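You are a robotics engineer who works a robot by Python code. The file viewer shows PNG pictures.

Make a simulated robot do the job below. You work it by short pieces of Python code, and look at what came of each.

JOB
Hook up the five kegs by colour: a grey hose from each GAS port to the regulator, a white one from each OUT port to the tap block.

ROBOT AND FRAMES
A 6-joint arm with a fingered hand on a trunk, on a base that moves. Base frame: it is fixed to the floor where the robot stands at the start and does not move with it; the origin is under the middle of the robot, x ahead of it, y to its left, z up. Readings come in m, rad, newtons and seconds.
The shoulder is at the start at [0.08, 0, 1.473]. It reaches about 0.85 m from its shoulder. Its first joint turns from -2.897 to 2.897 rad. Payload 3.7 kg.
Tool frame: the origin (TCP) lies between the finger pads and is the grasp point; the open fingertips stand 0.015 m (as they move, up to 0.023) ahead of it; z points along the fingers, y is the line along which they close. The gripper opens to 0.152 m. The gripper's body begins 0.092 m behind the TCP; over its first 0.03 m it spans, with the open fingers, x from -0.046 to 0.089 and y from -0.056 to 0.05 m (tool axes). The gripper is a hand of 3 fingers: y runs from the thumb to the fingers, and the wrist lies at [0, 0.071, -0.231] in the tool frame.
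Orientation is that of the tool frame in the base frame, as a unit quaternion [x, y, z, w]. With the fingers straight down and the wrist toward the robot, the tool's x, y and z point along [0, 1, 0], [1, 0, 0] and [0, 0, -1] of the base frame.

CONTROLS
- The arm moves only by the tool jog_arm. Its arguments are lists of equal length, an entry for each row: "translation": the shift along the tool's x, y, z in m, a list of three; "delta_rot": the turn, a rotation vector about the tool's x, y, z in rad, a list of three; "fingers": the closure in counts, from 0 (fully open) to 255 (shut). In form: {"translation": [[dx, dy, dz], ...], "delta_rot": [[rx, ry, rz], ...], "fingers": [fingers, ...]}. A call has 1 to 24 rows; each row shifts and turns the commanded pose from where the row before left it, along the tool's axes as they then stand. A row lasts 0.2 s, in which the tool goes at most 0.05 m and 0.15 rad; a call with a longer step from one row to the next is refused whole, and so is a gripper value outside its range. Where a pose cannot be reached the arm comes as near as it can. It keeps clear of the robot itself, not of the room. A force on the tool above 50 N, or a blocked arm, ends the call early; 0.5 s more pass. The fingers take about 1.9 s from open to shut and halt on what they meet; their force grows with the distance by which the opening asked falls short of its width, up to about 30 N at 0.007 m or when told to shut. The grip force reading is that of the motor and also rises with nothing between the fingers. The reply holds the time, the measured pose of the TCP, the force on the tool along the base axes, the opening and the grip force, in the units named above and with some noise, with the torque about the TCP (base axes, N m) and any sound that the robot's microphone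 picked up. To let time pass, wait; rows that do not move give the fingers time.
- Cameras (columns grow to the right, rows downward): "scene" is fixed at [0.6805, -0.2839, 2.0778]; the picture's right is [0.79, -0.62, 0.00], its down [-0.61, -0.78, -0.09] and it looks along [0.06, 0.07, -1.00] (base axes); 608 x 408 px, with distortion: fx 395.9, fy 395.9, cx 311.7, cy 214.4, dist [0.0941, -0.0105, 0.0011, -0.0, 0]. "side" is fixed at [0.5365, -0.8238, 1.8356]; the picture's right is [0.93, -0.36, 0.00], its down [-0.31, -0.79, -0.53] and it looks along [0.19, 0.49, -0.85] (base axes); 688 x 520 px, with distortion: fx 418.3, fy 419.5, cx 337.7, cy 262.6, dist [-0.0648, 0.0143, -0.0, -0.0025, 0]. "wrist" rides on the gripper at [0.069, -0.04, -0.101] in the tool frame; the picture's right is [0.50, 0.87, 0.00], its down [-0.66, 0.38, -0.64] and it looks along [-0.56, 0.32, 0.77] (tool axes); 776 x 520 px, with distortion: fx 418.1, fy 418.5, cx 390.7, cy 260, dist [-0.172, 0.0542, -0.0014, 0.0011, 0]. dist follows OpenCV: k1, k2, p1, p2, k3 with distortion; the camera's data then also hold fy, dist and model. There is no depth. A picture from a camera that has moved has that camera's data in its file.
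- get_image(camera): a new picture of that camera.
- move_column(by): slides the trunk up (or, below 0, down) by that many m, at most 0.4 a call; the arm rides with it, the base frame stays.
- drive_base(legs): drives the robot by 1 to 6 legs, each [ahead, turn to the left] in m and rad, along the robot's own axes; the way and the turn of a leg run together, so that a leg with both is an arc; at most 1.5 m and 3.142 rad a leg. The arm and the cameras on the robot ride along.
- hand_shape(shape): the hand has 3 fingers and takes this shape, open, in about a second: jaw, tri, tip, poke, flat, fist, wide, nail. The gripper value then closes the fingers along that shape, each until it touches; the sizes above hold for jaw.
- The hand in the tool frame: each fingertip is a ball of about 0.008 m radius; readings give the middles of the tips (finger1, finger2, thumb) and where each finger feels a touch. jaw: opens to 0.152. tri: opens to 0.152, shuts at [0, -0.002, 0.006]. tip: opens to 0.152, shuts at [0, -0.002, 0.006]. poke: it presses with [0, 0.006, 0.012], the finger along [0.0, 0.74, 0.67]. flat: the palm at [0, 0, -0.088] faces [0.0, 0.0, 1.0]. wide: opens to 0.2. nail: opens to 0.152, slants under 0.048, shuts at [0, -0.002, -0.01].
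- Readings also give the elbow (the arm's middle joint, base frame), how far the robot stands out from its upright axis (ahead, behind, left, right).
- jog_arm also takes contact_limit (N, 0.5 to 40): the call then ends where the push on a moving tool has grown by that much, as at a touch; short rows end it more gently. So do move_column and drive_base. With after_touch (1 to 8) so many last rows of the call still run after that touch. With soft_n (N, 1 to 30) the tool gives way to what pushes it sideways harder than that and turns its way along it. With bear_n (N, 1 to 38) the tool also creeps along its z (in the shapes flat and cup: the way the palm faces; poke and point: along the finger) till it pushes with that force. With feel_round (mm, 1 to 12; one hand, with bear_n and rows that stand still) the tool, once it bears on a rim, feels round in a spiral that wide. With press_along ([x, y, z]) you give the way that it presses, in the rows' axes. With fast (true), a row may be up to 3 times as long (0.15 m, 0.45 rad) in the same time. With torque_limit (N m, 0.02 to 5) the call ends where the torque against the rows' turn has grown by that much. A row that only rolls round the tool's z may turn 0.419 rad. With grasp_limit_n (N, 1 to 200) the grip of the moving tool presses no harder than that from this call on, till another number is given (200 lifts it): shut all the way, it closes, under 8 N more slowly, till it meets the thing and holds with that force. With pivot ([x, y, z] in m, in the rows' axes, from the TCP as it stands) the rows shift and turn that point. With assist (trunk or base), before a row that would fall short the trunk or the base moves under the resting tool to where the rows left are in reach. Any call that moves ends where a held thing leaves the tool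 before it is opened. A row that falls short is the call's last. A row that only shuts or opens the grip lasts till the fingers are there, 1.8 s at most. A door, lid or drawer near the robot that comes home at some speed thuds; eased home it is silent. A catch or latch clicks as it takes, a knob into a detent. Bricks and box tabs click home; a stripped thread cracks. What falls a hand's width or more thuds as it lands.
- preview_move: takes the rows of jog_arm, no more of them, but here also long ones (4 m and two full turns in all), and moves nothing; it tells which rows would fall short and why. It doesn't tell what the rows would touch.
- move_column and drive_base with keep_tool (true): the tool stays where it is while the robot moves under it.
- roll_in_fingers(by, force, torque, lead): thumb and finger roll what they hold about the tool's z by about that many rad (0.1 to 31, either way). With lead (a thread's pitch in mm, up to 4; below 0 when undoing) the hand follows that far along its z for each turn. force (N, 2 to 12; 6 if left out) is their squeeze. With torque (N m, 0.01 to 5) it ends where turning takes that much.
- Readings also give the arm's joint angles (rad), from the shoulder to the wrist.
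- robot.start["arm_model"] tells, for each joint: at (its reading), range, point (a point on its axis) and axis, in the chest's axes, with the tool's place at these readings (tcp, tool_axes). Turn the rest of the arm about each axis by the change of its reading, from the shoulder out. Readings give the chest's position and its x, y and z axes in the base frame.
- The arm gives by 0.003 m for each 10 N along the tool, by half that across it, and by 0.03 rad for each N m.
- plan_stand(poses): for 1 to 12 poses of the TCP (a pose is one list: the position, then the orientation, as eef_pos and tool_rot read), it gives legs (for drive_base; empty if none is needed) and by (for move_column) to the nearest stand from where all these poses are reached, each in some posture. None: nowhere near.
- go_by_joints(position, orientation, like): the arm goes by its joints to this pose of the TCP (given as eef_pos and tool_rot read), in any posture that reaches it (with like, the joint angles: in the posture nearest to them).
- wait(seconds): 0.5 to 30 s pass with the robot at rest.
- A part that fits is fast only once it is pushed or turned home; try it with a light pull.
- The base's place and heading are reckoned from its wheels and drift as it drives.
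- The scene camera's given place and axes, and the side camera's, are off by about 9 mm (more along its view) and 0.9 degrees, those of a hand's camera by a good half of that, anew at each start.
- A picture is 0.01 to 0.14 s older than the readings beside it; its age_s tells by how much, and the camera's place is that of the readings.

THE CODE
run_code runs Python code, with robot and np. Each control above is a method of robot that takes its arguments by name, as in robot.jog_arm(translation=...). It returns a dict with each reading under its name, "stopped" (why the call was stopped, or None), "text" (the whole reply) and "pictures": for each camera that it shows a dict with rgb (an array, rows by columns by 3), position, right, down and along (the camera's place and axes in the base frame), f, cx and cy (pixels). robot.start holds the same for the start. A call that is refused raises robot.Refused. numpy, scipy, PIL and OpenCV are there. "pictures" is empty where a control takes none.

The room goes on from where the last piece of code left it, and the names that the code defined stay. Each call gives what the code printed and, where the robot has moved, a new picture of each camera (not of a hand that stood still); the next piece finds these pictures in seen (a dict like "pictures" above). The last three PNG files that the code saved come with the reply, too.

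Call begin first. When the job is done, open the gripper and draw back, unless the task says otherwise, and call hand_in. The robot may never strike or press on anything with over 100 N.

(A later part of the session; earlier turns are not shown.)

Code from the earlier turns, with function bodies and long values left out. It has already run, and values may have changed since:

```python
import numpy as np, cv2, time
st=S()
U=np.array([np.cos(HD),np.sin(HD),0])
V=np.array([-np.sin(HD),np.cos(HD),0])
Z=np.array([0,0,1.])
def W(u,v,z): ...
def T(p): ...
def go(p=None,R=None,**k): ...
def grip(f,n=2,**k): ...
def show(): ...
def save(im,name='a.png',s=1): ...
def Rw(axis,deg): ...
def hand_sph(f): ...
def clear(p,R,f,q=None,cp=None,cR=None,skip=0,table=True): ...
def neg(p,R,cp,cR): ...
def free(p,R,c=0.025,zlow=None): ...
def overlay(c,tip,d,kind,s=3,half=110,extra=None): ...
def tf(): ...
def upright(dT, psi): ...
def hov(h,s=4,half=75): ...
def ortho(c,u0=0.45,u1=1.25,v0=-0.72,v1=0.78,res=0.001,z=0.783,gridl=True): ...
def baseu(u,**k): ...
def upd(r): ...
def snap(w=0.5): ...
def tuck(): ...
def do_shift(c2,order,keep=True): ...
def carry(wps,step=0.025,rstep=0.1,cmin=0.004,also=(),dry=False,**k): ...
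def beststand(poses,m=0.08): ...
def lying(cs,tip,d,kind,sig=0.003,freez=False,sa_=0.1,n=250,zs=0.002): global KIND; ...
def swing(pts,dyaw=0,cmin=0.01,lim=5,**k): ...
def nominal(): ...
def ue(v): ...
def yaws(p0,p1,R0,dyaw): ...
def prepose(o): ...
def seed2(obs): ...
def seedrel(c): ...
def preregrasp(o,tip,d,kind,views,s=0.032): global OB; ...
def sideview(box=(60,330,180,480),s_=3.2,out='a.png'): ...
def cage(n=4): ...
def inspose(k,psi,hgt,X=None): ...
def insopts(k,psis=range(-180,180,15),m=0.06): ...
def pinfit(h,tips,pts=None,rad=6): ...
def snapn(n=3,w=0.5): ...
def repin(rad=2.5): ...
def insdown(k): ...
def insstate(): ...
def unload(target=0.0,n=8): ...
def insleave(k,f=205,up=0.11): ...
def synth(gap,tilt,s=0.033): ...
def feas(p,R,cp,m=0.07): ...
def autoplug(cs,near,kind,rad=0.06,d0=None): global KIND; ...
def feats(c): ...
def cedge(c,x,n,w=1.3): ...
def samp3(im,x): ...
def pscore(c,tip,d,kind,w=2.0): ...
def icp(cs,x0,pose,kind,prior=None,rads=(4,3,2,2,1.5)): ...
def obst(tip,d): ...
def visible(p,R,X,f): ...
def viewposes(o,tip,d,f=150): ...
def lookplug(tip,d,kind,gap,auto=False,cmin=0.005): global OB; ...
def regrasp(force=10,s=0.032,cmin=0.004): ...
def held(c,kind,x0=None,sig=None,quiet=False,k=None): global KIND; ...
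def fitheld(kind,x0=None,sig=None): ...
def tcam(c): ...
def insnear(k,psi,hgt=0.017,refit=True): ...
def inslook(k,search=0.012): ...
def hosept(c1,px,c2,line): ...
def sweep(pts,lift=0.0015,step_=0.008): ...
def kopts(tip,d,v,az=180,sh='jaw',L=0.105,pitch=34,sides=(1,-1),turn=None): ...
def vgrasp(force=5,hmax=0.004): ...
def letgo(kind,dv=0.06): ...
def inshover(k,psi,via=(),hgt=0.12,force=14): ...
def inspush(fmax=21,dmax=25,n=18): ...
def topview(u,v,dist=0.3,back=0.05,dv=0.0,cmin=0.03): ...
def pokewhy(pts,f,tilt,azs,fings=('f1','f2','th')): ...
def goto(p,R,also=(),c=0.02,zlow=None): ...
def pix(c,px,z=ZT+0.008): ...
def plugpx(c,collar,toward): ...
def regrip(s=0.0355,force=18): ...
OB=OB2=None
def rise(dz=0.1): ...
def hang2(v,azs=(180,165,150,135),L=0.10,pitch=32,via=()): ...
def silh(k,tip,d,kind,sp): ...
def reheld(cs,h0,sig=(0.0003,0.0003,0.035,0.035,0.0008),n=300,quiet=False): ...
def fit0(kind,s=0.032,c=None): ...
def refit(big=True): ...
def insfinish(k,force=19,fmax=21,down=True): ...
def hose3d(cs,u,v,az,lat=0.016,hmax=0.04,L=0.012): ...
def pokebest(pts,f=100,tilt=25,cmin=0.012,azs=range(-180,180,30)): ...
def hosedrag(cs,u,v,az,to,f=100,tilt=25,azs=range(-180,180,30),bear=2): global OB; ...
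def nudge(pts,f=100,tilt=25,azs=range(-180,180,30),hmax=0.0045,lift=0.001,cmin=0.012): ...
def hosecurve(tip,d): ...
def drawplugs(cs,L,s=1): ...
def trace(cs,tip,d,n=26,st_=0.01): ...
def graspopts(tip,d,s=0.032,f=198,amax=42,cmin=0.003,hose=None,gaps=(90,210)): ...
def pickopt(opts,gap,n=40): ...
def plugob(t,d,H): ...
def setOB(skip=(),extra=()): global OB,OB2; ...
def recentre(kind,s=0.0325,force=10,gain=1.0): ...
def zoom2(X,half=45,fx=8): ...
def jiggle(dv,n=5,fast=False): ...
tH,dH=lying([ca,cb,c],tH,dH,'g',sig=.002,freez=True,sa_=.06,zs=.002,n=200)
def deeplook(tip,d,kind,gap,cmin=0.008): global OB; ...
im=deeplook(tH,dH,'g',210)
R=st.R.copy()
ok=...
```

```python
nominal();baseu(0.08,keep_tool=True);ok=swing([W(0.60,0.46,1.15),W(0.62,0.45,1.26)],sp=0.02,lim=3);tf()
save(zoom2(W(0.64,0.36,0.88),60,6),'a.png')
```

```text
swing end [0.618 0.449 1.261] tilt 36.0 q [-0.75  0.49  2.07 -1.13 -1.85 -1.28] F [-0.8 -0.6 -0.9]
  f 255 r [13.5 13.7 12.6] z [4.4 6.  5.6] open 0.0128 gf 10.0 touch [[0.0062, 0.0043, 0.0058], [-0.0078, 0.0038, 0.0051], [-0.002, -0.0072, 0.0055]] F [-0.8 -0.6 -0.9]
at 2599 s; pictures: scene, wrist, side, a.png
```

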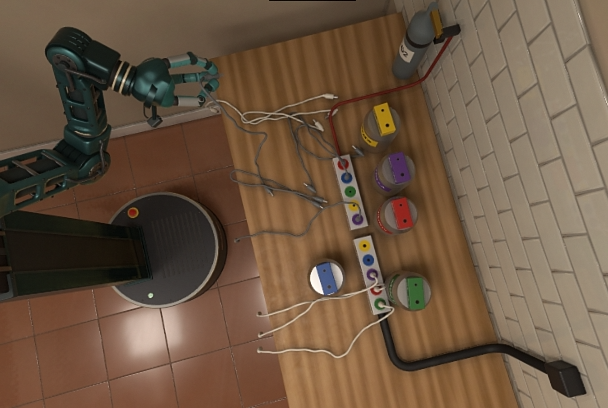

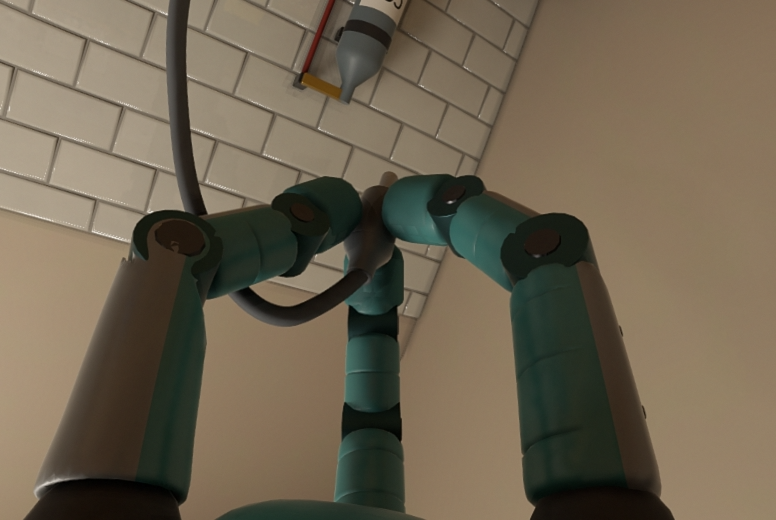

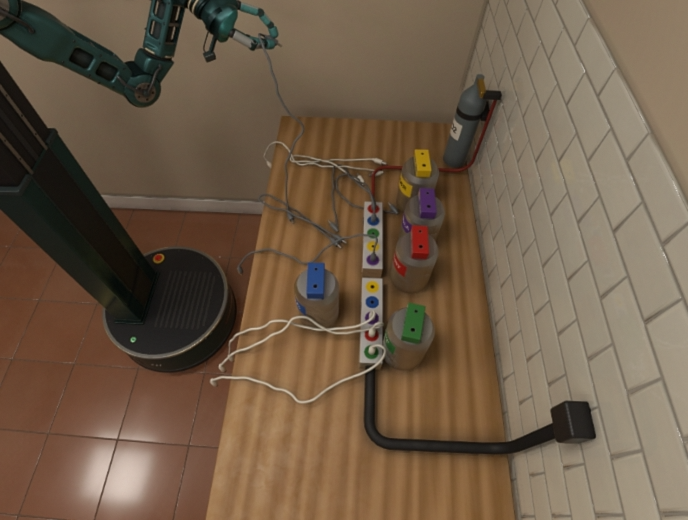

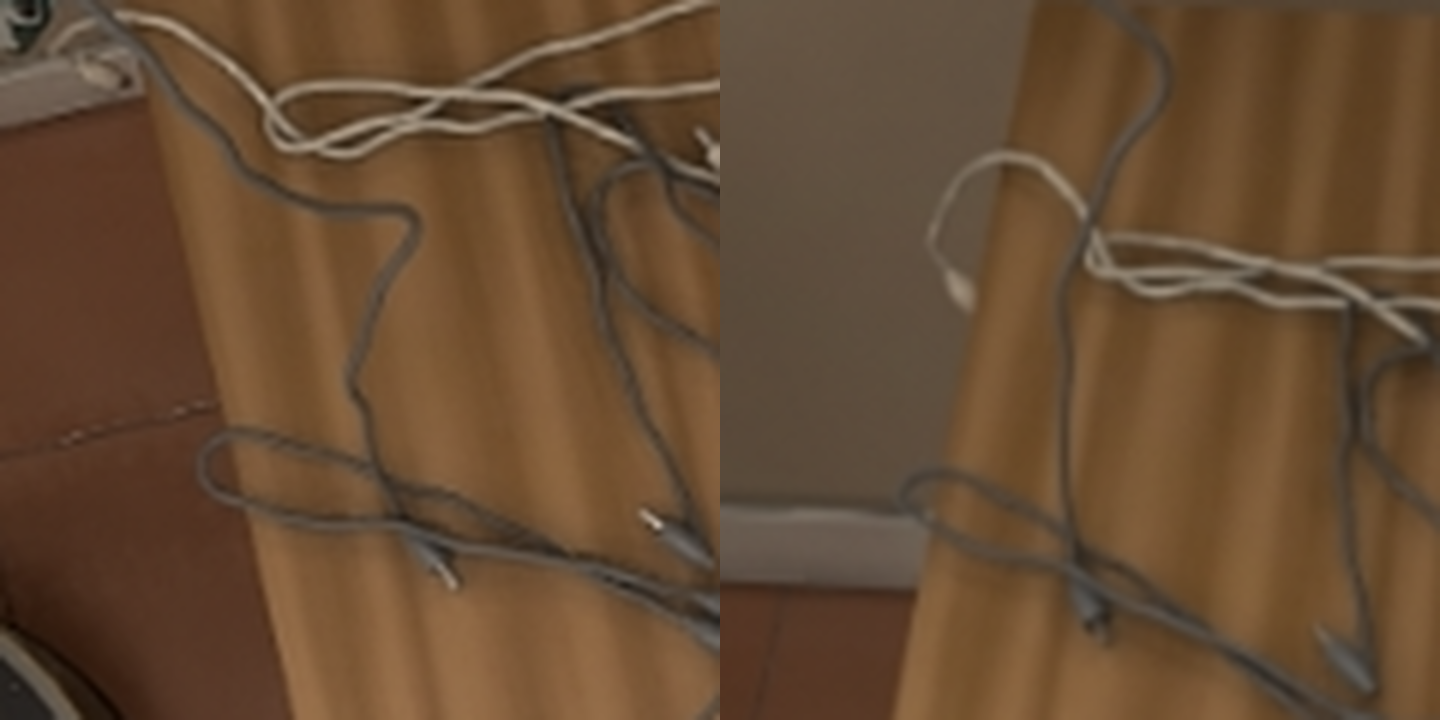

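```python
ok=swing([W(0.65,0.42,1.36),W(0.66,0.38,1.46)],sp=0.02,lim=3);tf();refit()
insopts('Ryellow',range(-180,180,15))
save(zoom2(W(0.66,0.30,0.88),60,6),'a.png')
```

```text
swing end [0.659 0.38  1.459] tilt 44.0 q [-0.58  0.92  2.14 -1.18 -1.85 -1.71] F [ 0.1 -0.4 -1.1]
  f 255 r [12.6 13.8 12.6] z [5.5 6.5 5.6] open 0.0128 gf 10.6 touch [[0.0059, 0.0048, 0.0062], [-0.0068, 0.0043, 0.0058], [-0.0015, -0.0073, 0.006]] F [ 0.1 -0.4 -1.1]
reheld: sc 58.6 rms 0.60 n 98 pin 21 centre -1.3 0.6 tilt 10.3 5.7 s 33.6 moved [ 0. -0. -0.]
psi -180 clr 18.3 kegR [0.32 0.24 1.47] score 0.22 q [ 0.3   0.48  0.77  0.65 -0.61  2.47]
psi 45 clr 24.2 kegR [0.4  0.24 1.47] score -0.03 q [-0.03  0.67  0.41 -0.64 -1.61 -0.56]
psi 60 clr 27.8 block [0.4  0.24 1.47] score 0.09 q [-0.04  0.48  0.77 -0.75 -1.6  -0.85]
psi 75 clr 28.9 block [0.36 0.24 1.47] score 0.21 q [-0.04  0.56  0.63 -0.83 -1.38 -0.98]
psi 90 clr 31.1 block [0.36 0.24 1.47] score 0.21 q [-0.02  0.43  0.87 -0.85 -1.26 -1.24]
psi 105 clr 32.9 block [0.32 0.24 1.47] score 0.22 q [ 0.02  0.51  0.72 -0.88 -1.   -1.39]
psi 120 clr 28.7 kegR [0.32 0.24 1.47] score 0.22 q [ 0.06  0.43  0.87 -0.78 -0.82 -1.7 ]
psi 135 clr 19.5 kegR [0.32 0.24 1.47] score 0.22 q [ 0.12  0.39  0.94 -0.57 -0.65 -2.09]
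psi 150 clr 14.1 kegR [0.32 0.24 1.47] score 0.22 q [ 0.19  0.38  0.95 -0.19 -0.53 -2.63]
at 2619 s; pictures: scene, wrist, side, a.png
```

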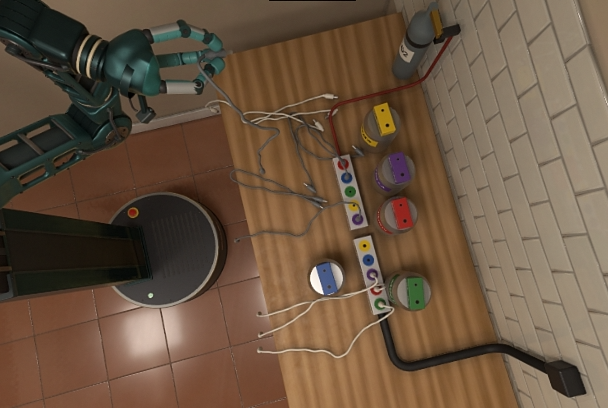

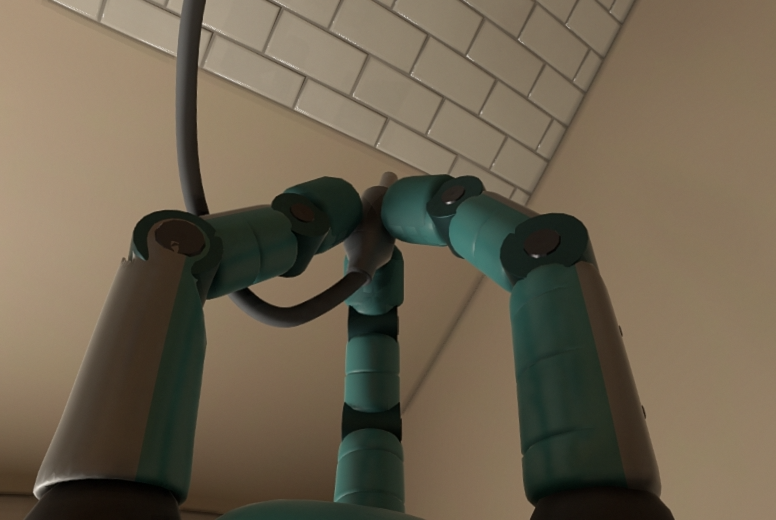

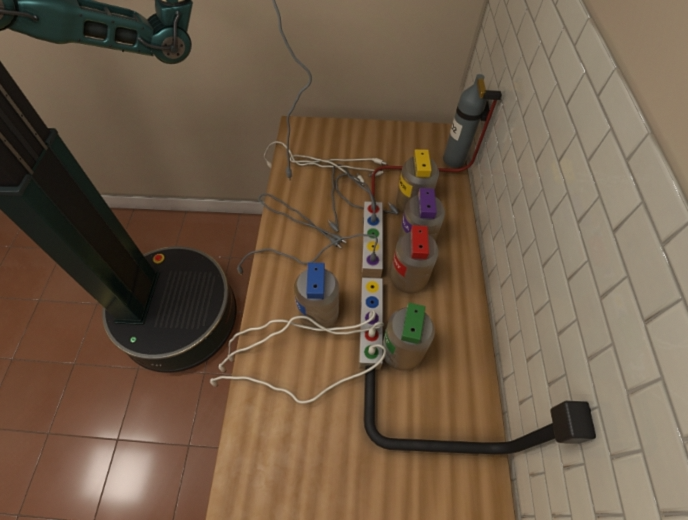

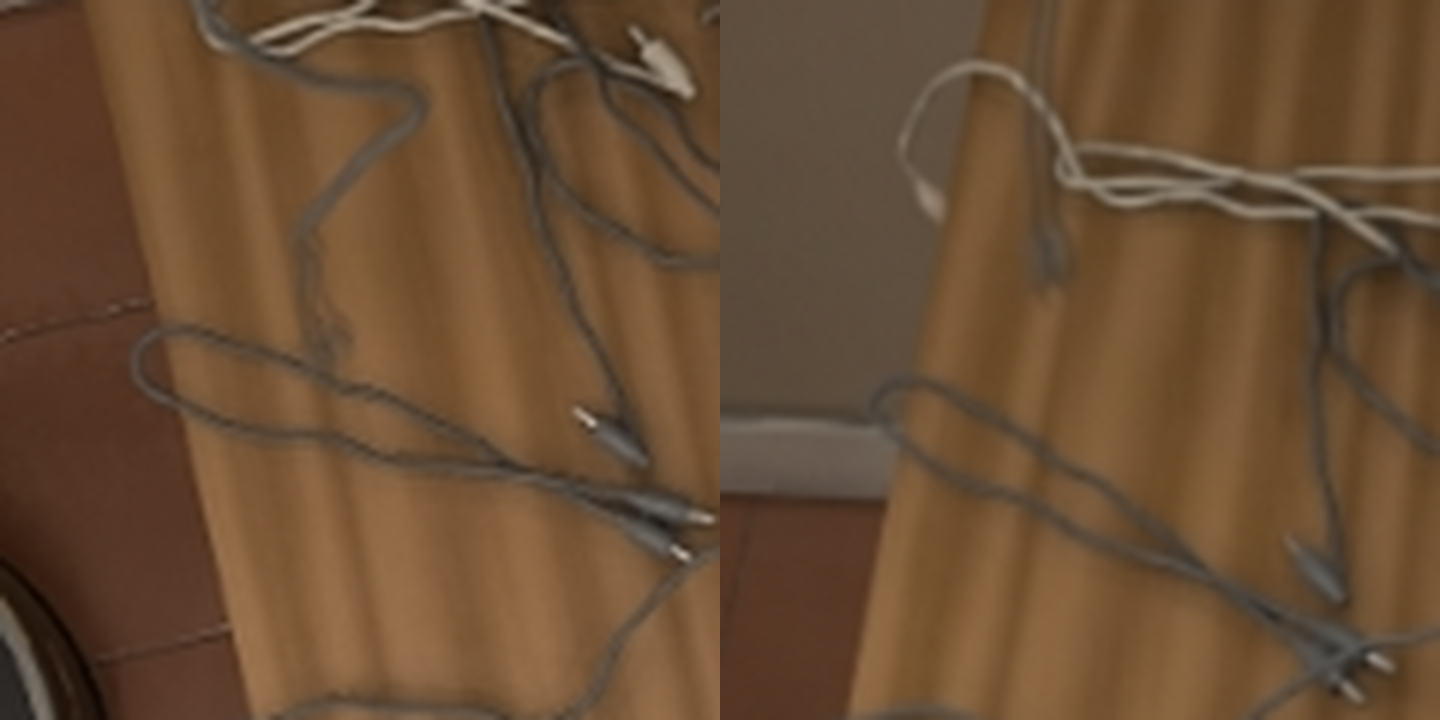

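```python
def yawto(psi):
    # yaw that takes the nominal orientation nearest to upright(st.dT,psi)
    Rt=upright(st.dT,psi);return max(range(-180,180,2),key=lambda a:np.trace((Rw(Z,a)@st.Rn).T@Rt))
baseu(-0.15);print(T(st.p))
dy=yawto(80);print(dy)
ok=swing([W(0.43,0.095,1.46)],dyaw=dy,sp=0.025,lim=None);snap(2)
ok=swing([W(0.43,0.095,1.0)],sp=0.025,lim=None);tf();show()
save(zoom2(W(0.55,0.1,0.8),70,5),'a.png')
```

```text
[0.4484 0.3815 1.4605]
-18
swing end [0.43  0.095 1.458] tilt 36.0 q [ 0.02  0.94  2.23 -1.04 -1.88 -2.05] F [-0.  -0.2 -0.6]
swing end [0.43  0.098 1.001] tilt 0.0 q [ 0.08  0.38  1.46 -0.83 -1.5  -1.43] F [0.4 0.4 1.1]
  f 255 r [12.6 13.8 12.6] z [5.5 6.5 5.6] open 0.0128 gf 9.9 touch [[0.0054, 0.0045, 0.0059], [-0.009, 0.0034, 0.0057], [-0.0022, -0.0079, 0.0048]] F [0.4 0.4 1.1]
uvz [0.4299 0.0976 1.0011] z-axis [ 0.3878 -0.1621 -0.9074] y-axis [ 0.182   0.9785 -0.097 ] q [ 0.079  0.379  1.463 -0.827 -1.504 -1.426] F [0.5, 0.2, 1.1] open 0.0128 gf 9.9 chest [-0.1454  0.2397  1.4698]
at 2638 s; pictures: scene, wrist, side, a.png
```

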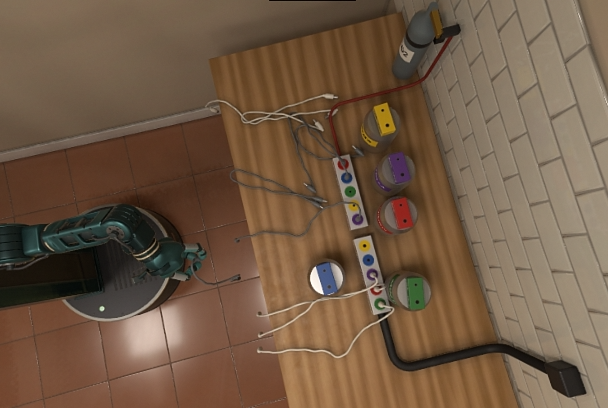

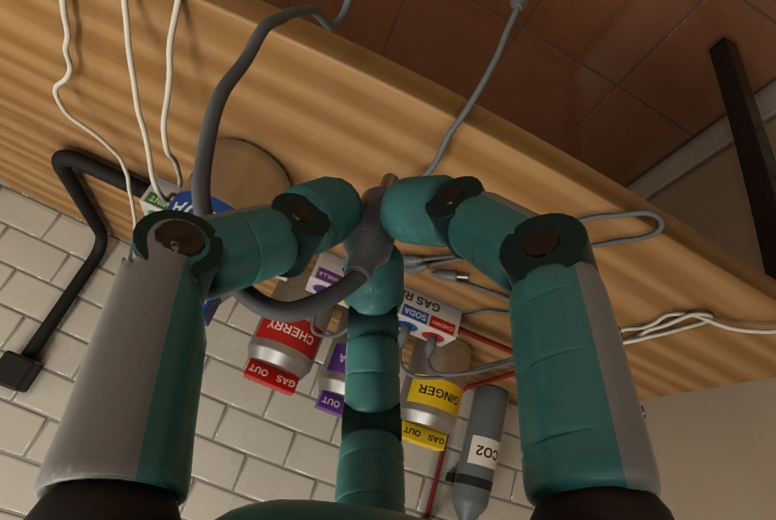

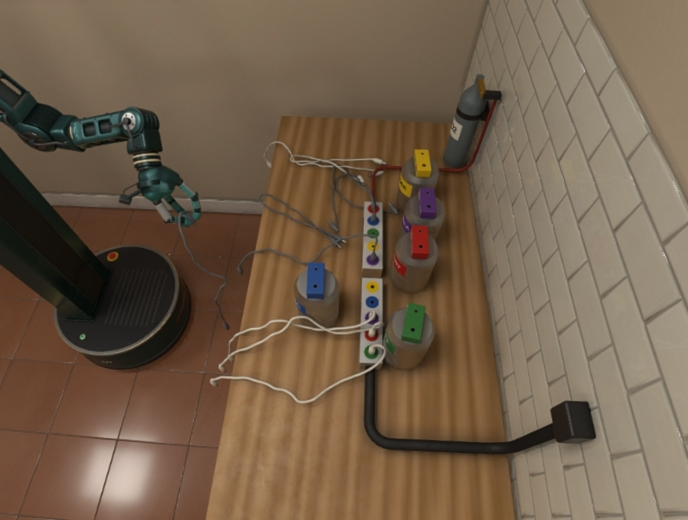

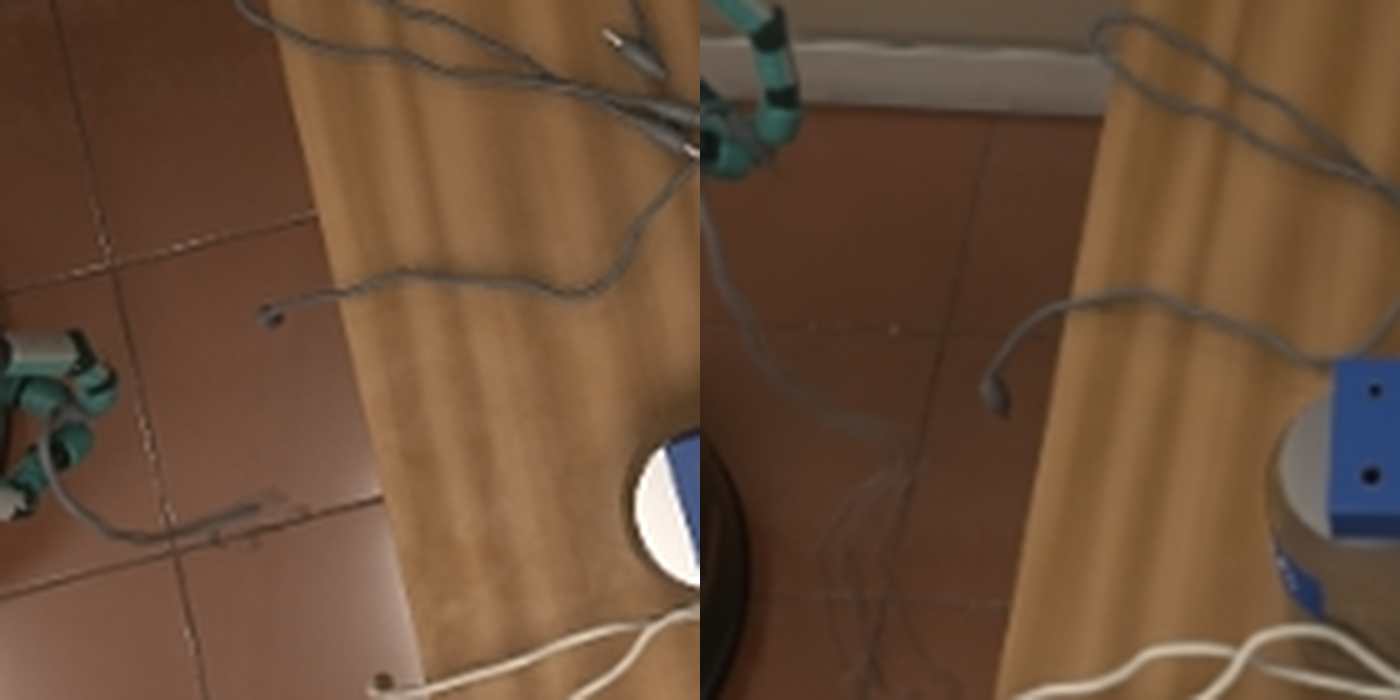

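```python
psi=85;R=upright(st.dT,psi);k='Ryellow'
p,_=inspose(k,psi,0.11)
ok=carry([(W(0.50,0.13,1.0),R),(W(0.72,0.135,0.99),R),(p,R)],step=0.02,also=[inspose(k,psi,-0.045)]);print(ok);refit();cage()
save(hov(st.h),'b.png');save(zoom2(W(0.72,0.1,0.8),70,5),'a.png')
```

```text
stand -> [0.037 0.239 1.422]
  stand -> [0.316 0.235 1.423]
True
reheld: sc 51.9 rms 0.58 n 99 pin 20 centre -2.5 -0.0 tilt 13.8 9.8 s 34.1 moved [ 0. -0. -0.]
cage centre [-2.2  0.4] R 7.5 gaps [119. 111. 130.] gf 9.8
at 2665 s; pictures: scene, wrist, side, b.png, a.png
```

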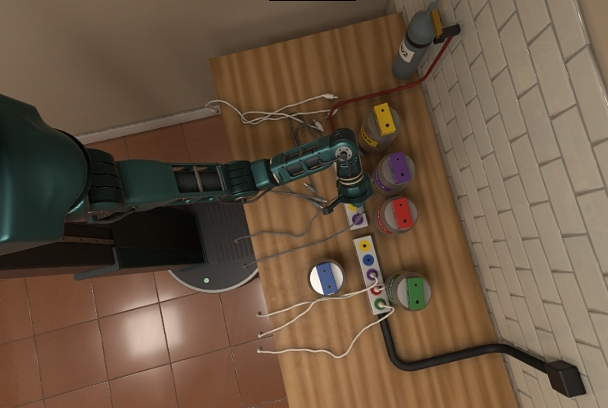

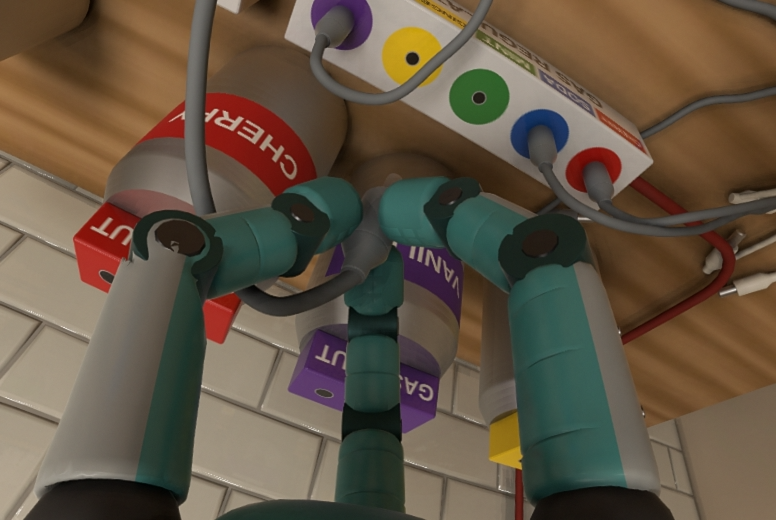

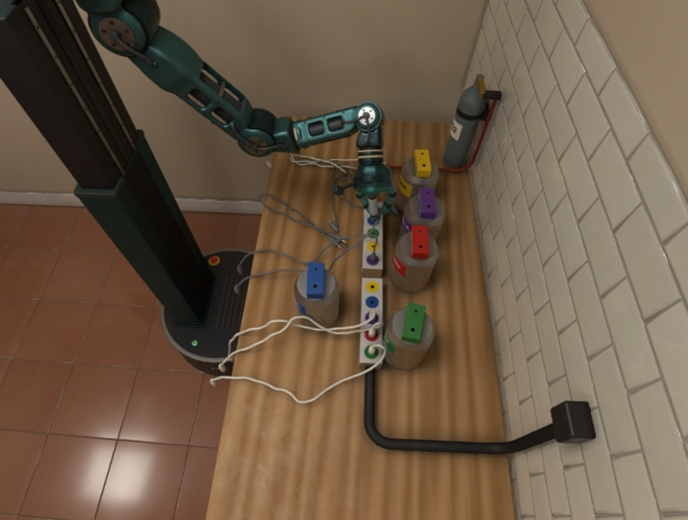

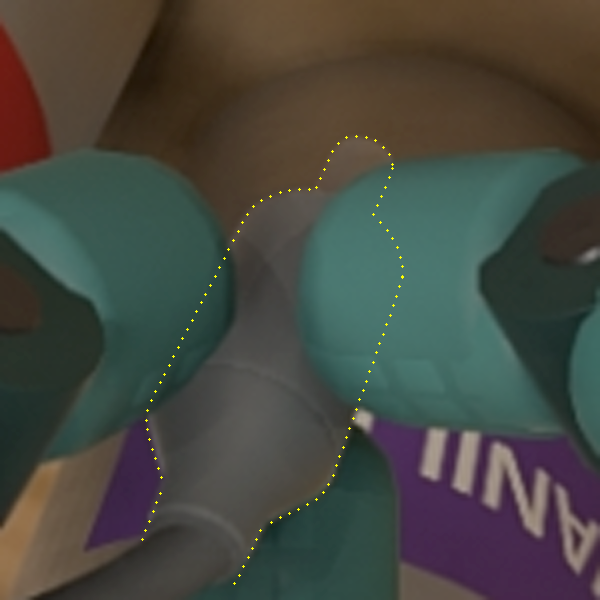

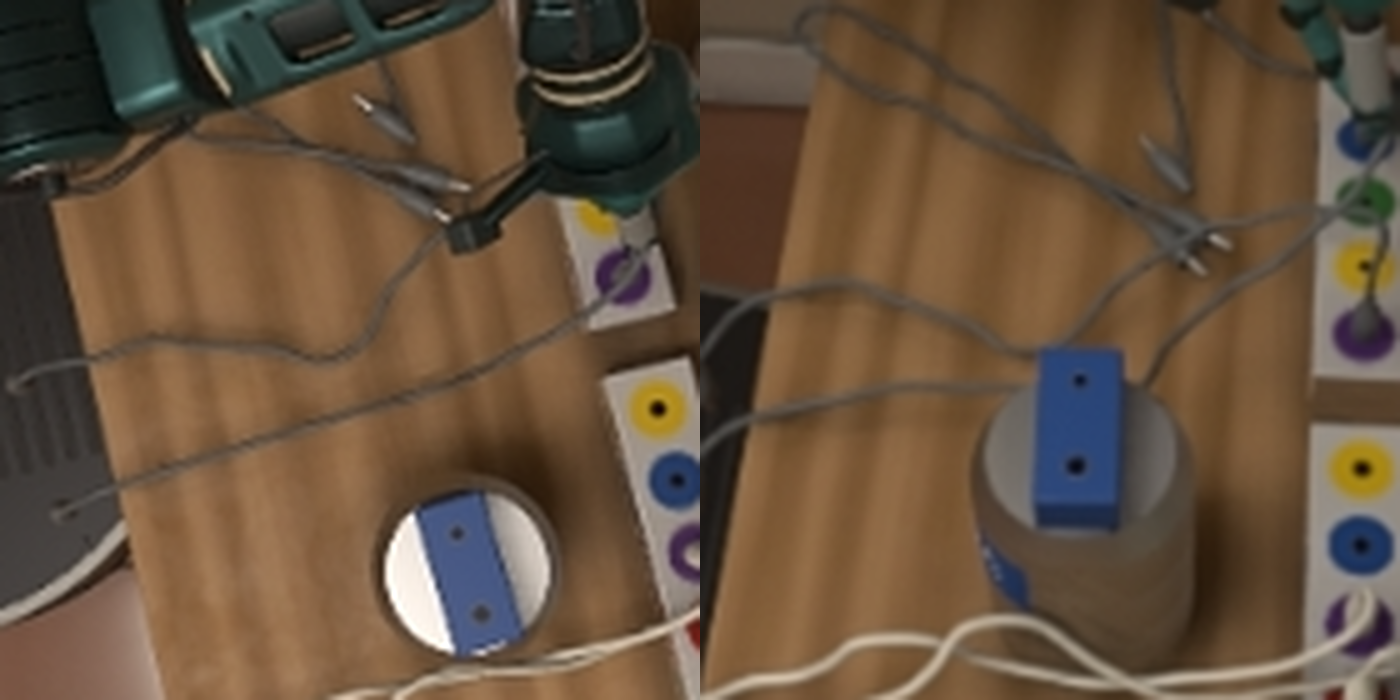

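```python
p1,R=inspose(k,psi,0.03)
ok=carry([(p1+0.06*Z-0.025*U-0.004*V,R),(p1-0.025*U-0.004*V,R),(p1,R)],step=0.012,also=[inspose(k,psi,-0.045)],contact_limit=3);print(ok)
st.Yk=None;grip(255,3,grasp_limit_n=14);refit();a=inslook(k);b=insnear(k,psi);save(np.hstack([a,b]),'b.png');tf()
```

```text
True
reheld: sc 47.6 rms 0.61 n 93 pin 14 centre -2.5 0.4 tilt 14.0 9.4 s 34.9 moved [ 0.1 -0.   0. ]
hole q 0.63 off nominal [-2.3 -7.6  0. ] tip-hole [ 1.3  7.1 28.6]
reheld: sc 48.3 rms 0.55 n 93 pin 17 centre -2.7 0.4 tilt 12.8 9.4 s 34.7 moved [-0.9 -0.   0. ]
hole q 0.64 off nominal [-2.2 -7.5  0. ] tip-hole [ 1.4  0.8 17.7]
  f 255 r [12.3 15.7 12.1] z [4.4 7.3 4.6] open 0.0125 gf 13.9 touch [[0.0036, 0.0044, 0.0045], [-0.0079, 0.0051, 0.0058], [-0.0013, -0.0069, 0.0041]] F [ 0.5  0.6 -0. ]
at 2676 s; pictures: scene, wrist, side, b.png
```

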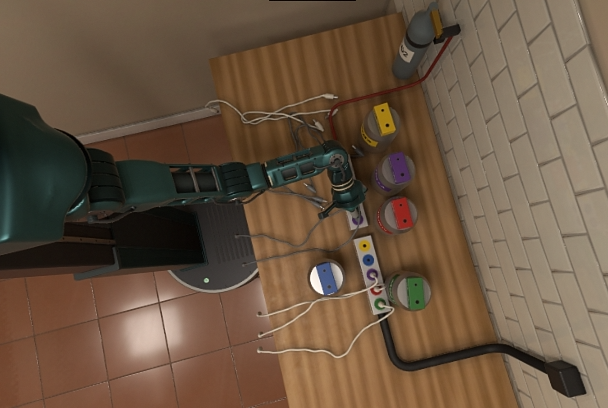

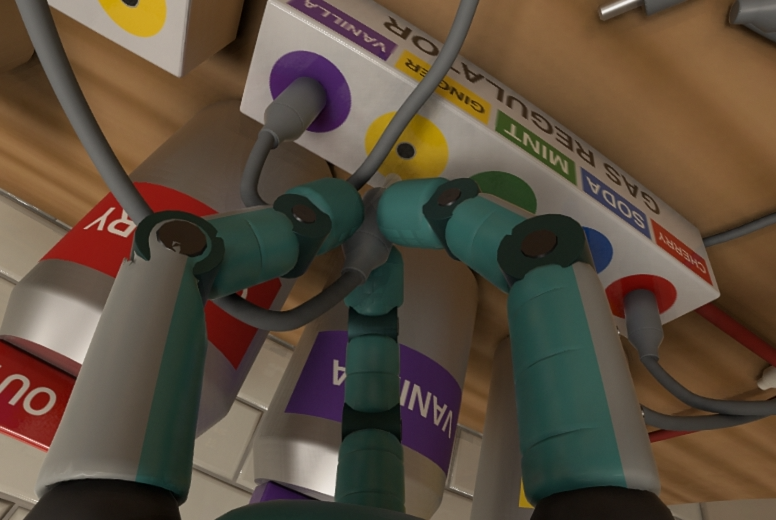

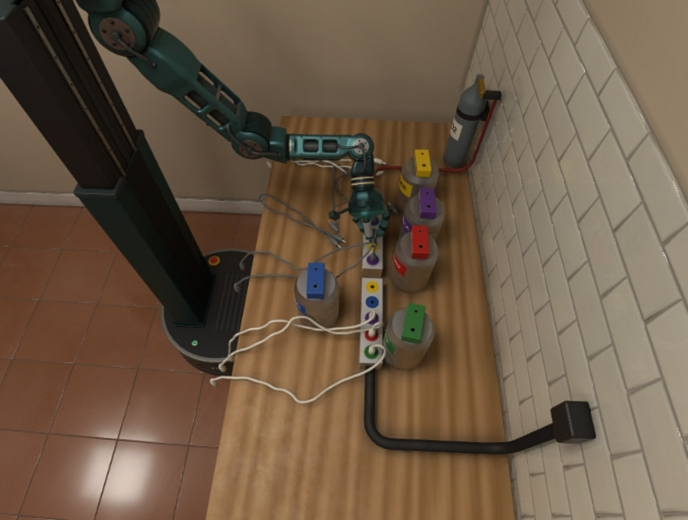

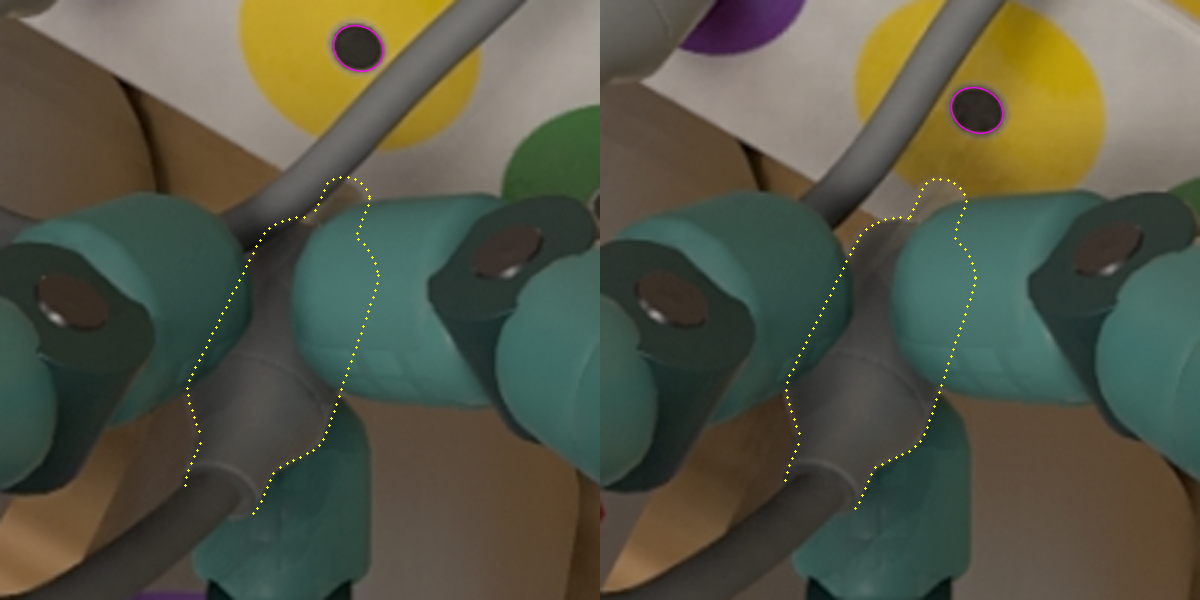

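```python
ok=insfinish(k,19);print(ok);save(st.c['rgb'][60:330,230:530],'b.png',3)
if ok: c=insleave(k,f=212,up=0.13)
```

```text
left [-0.7  0.3  0.3]
STOPPED: stopped in row 8: the force on the tool changed by as much as was asked; th
tip-hole [ 0.3 -0.3 -2.9] F [0.6 0.4 0.8] touch [[4.1, 4.0, 5.8], [-9.2, 5.5, 6.2], [-1.1, -7.3, 3.6]]
NOT IN
False
at 2681 s; pictures: scene, wrist, side, b.png
```

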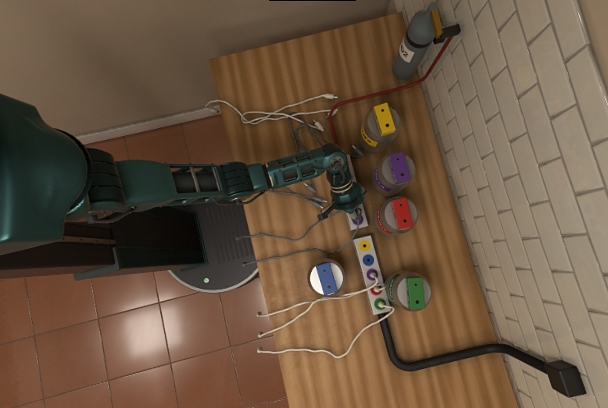

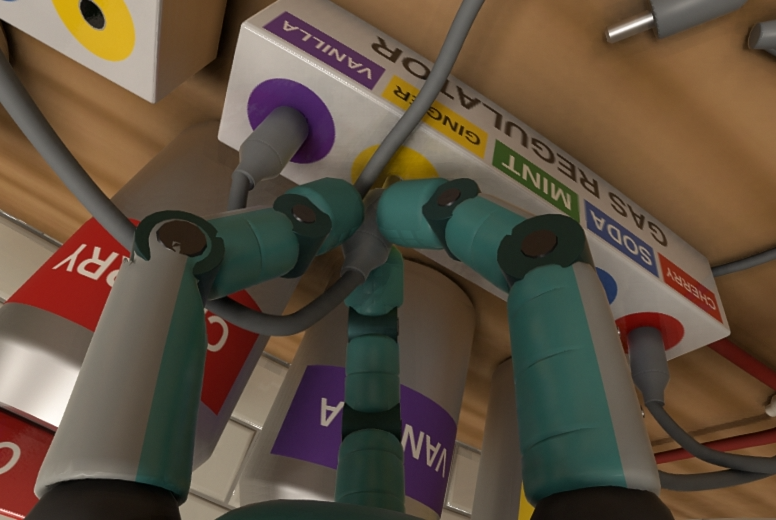

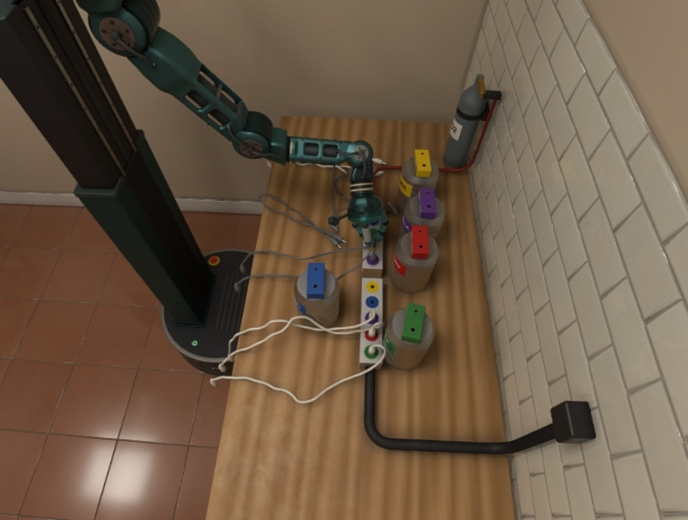

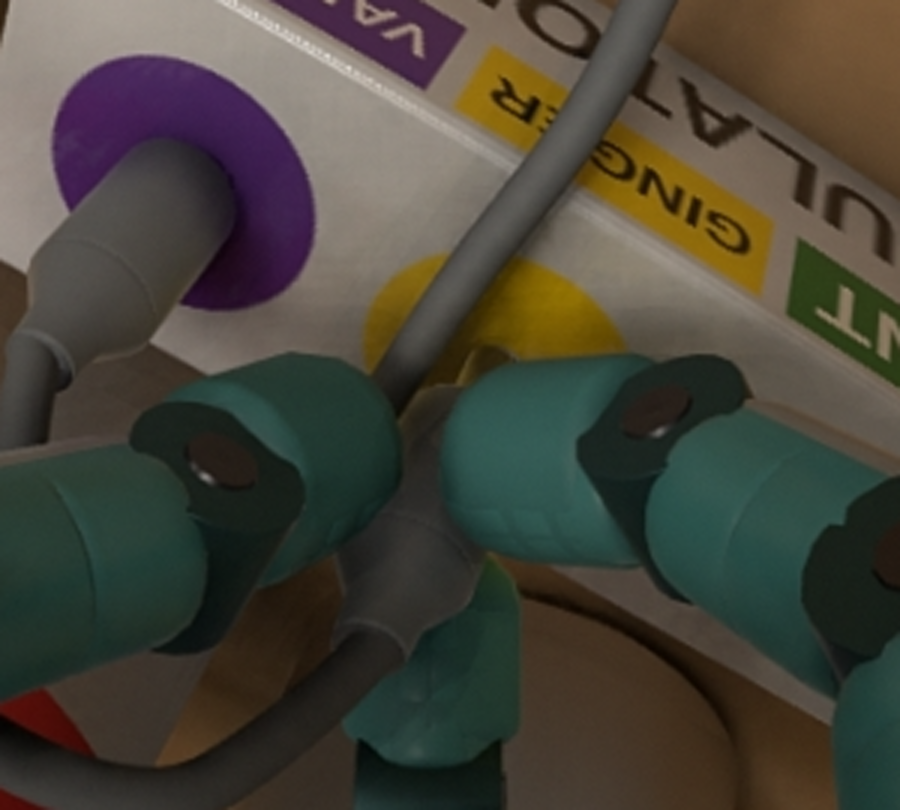

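```python
inspush(7,10,6);snap();insstate();save(st.c['rgb'][60:330,230:530],'b.png',3)
```

```text
3.6:3(1) 5.4:2(2) 8.0:3(2) 8.4:4(1) 8.4:6(1) 11.3:4(1)
tip-hole [  1.6  -0.3 -10.5] F [1.  1.6 4.3] touch [[3.7, 3.6, 4.5], [-9.0, 4.9, 6.2], [-2.4, -7.0, 3.4]]
at 2688 s; pictures: scene, wrist, side, b.png
```

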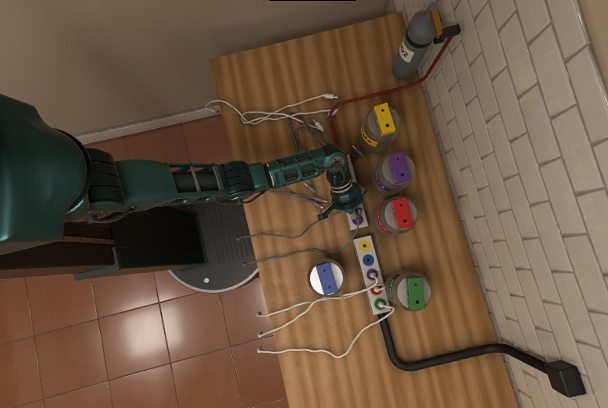

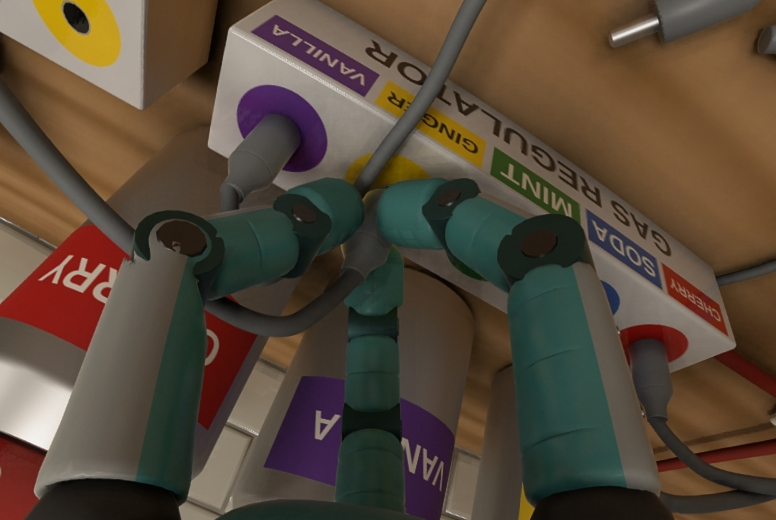

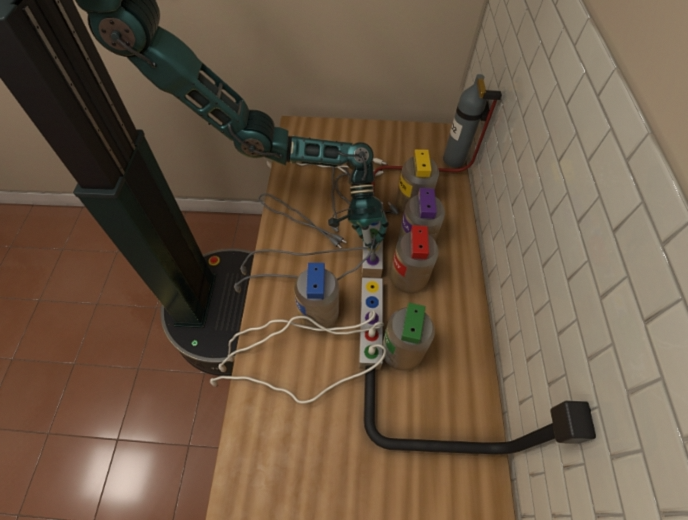

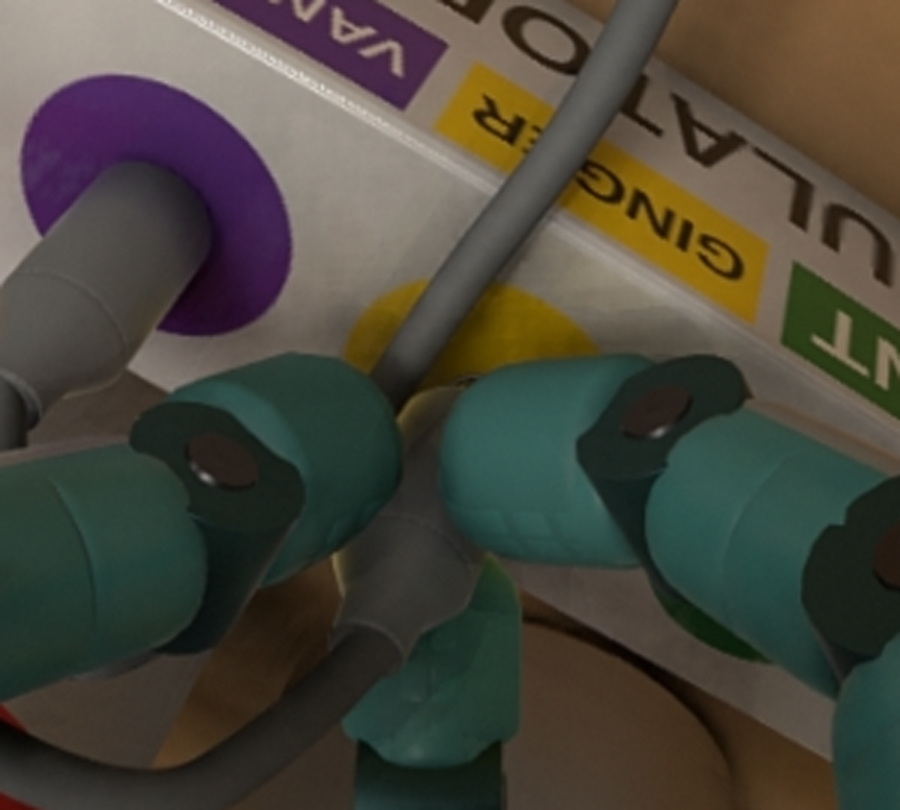

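```python
ok=insfinish(k,19,down=False);print(ok)
if ok:
    c=insleave(k,f=212,up=0.13);TAILS=[-0.14,-0.19,-0.235,0.13,0.06,0.62];setOB()
    grip(0,3);rise(0.1);cT=topview(0.74,0.25,0.30,0.05);save(ortho(cT,0.50,0.98,0.0,0.55,0.0005),'a.png')
```

```text
>> heard: snap
12.0:5(1) 12.3:8(2) 14.0:9(2) 14.3:10(1) 13.9:11(1) 15.0:14(0) 15.5:15(1) 18.2:12(1) 17.6:13(0) 17.8:15(1)
tip-hole [  1.5  -0.5 -18.3] F [-0.8  0.1 15.1] touch [[3.6, 5.5, 8.8], [-8.9, 4.7, 6.5], [-0.6, -7.0, 4.1]]
True
  unload depth 18.7 F [ 0.7 -0.2  0.9]
  unload depth 18.4 F [ 0.9 -0.  -3.4]
  unload depth 18.4 F [-0.7  0.2 -0.7]
pull test ok ['Rblue', 'Rpurple', 'Rred', 'Ryellow', 'Tgreen', 'Tpurple', 'Tred']
at 2724 s; pictures: scene, wrist, side, a.png
```

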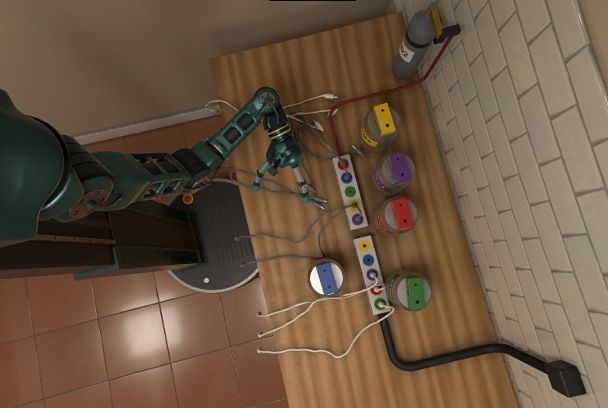

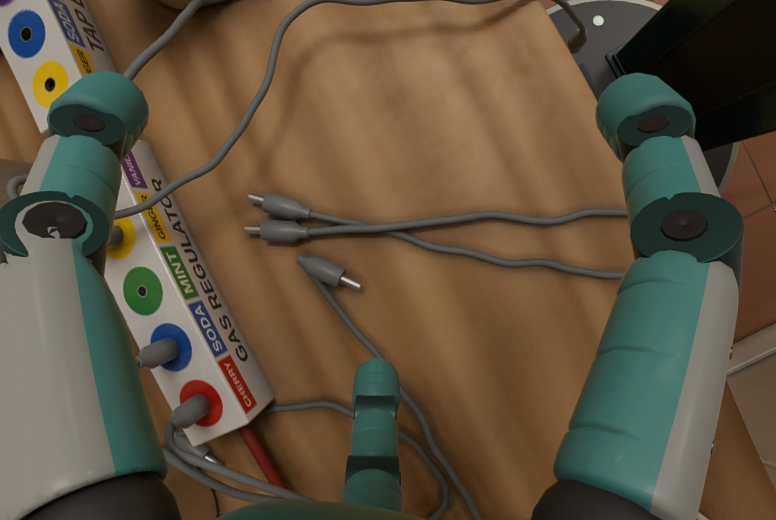

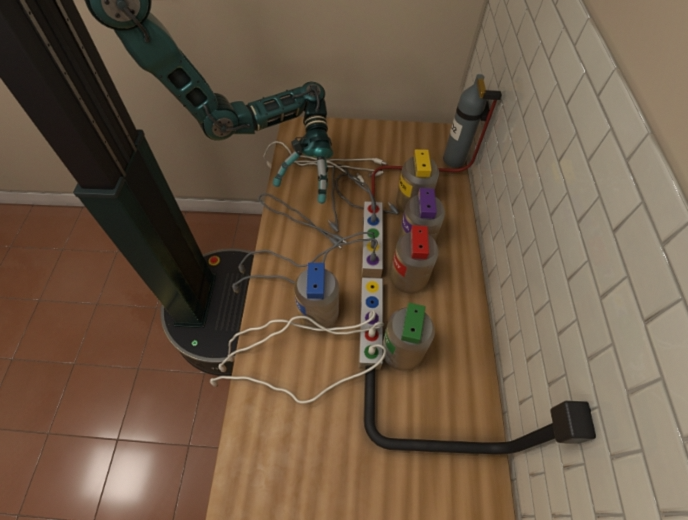

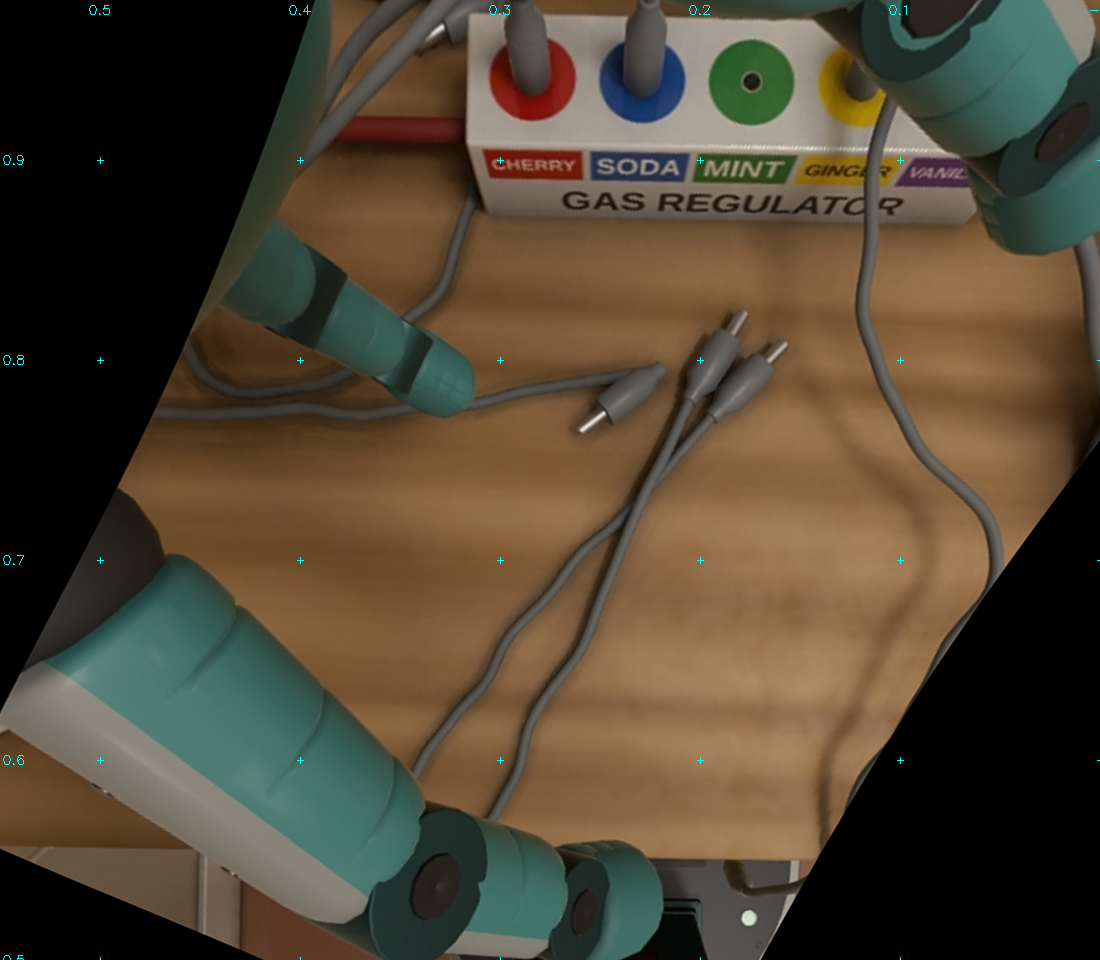

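```python
ok,im=nudge([(0.60,0.262),(0.635,0.33),(0.70,0.385)],azs=range(-180,180,30))
print(ok)
grip(0,3);cT=topview(0.73,0.30,0.29,0.04);save(ortho(cT,0.54,0.92,0.08,0.56,0.0004),'a.png')
```

```text
poke (np.float64(0.2480216981776336), 'th', -60)
  stand -> [0.241 0.238 1.475]
STOPPED: stopped in row 16: the force on the tool changed by as much as was asked; t
touch height 2.2 [None, None, [0.0014, -0.0585, 0.0145]]
True
at 2753 s; pictures: scene, wrist, side, a.png
```

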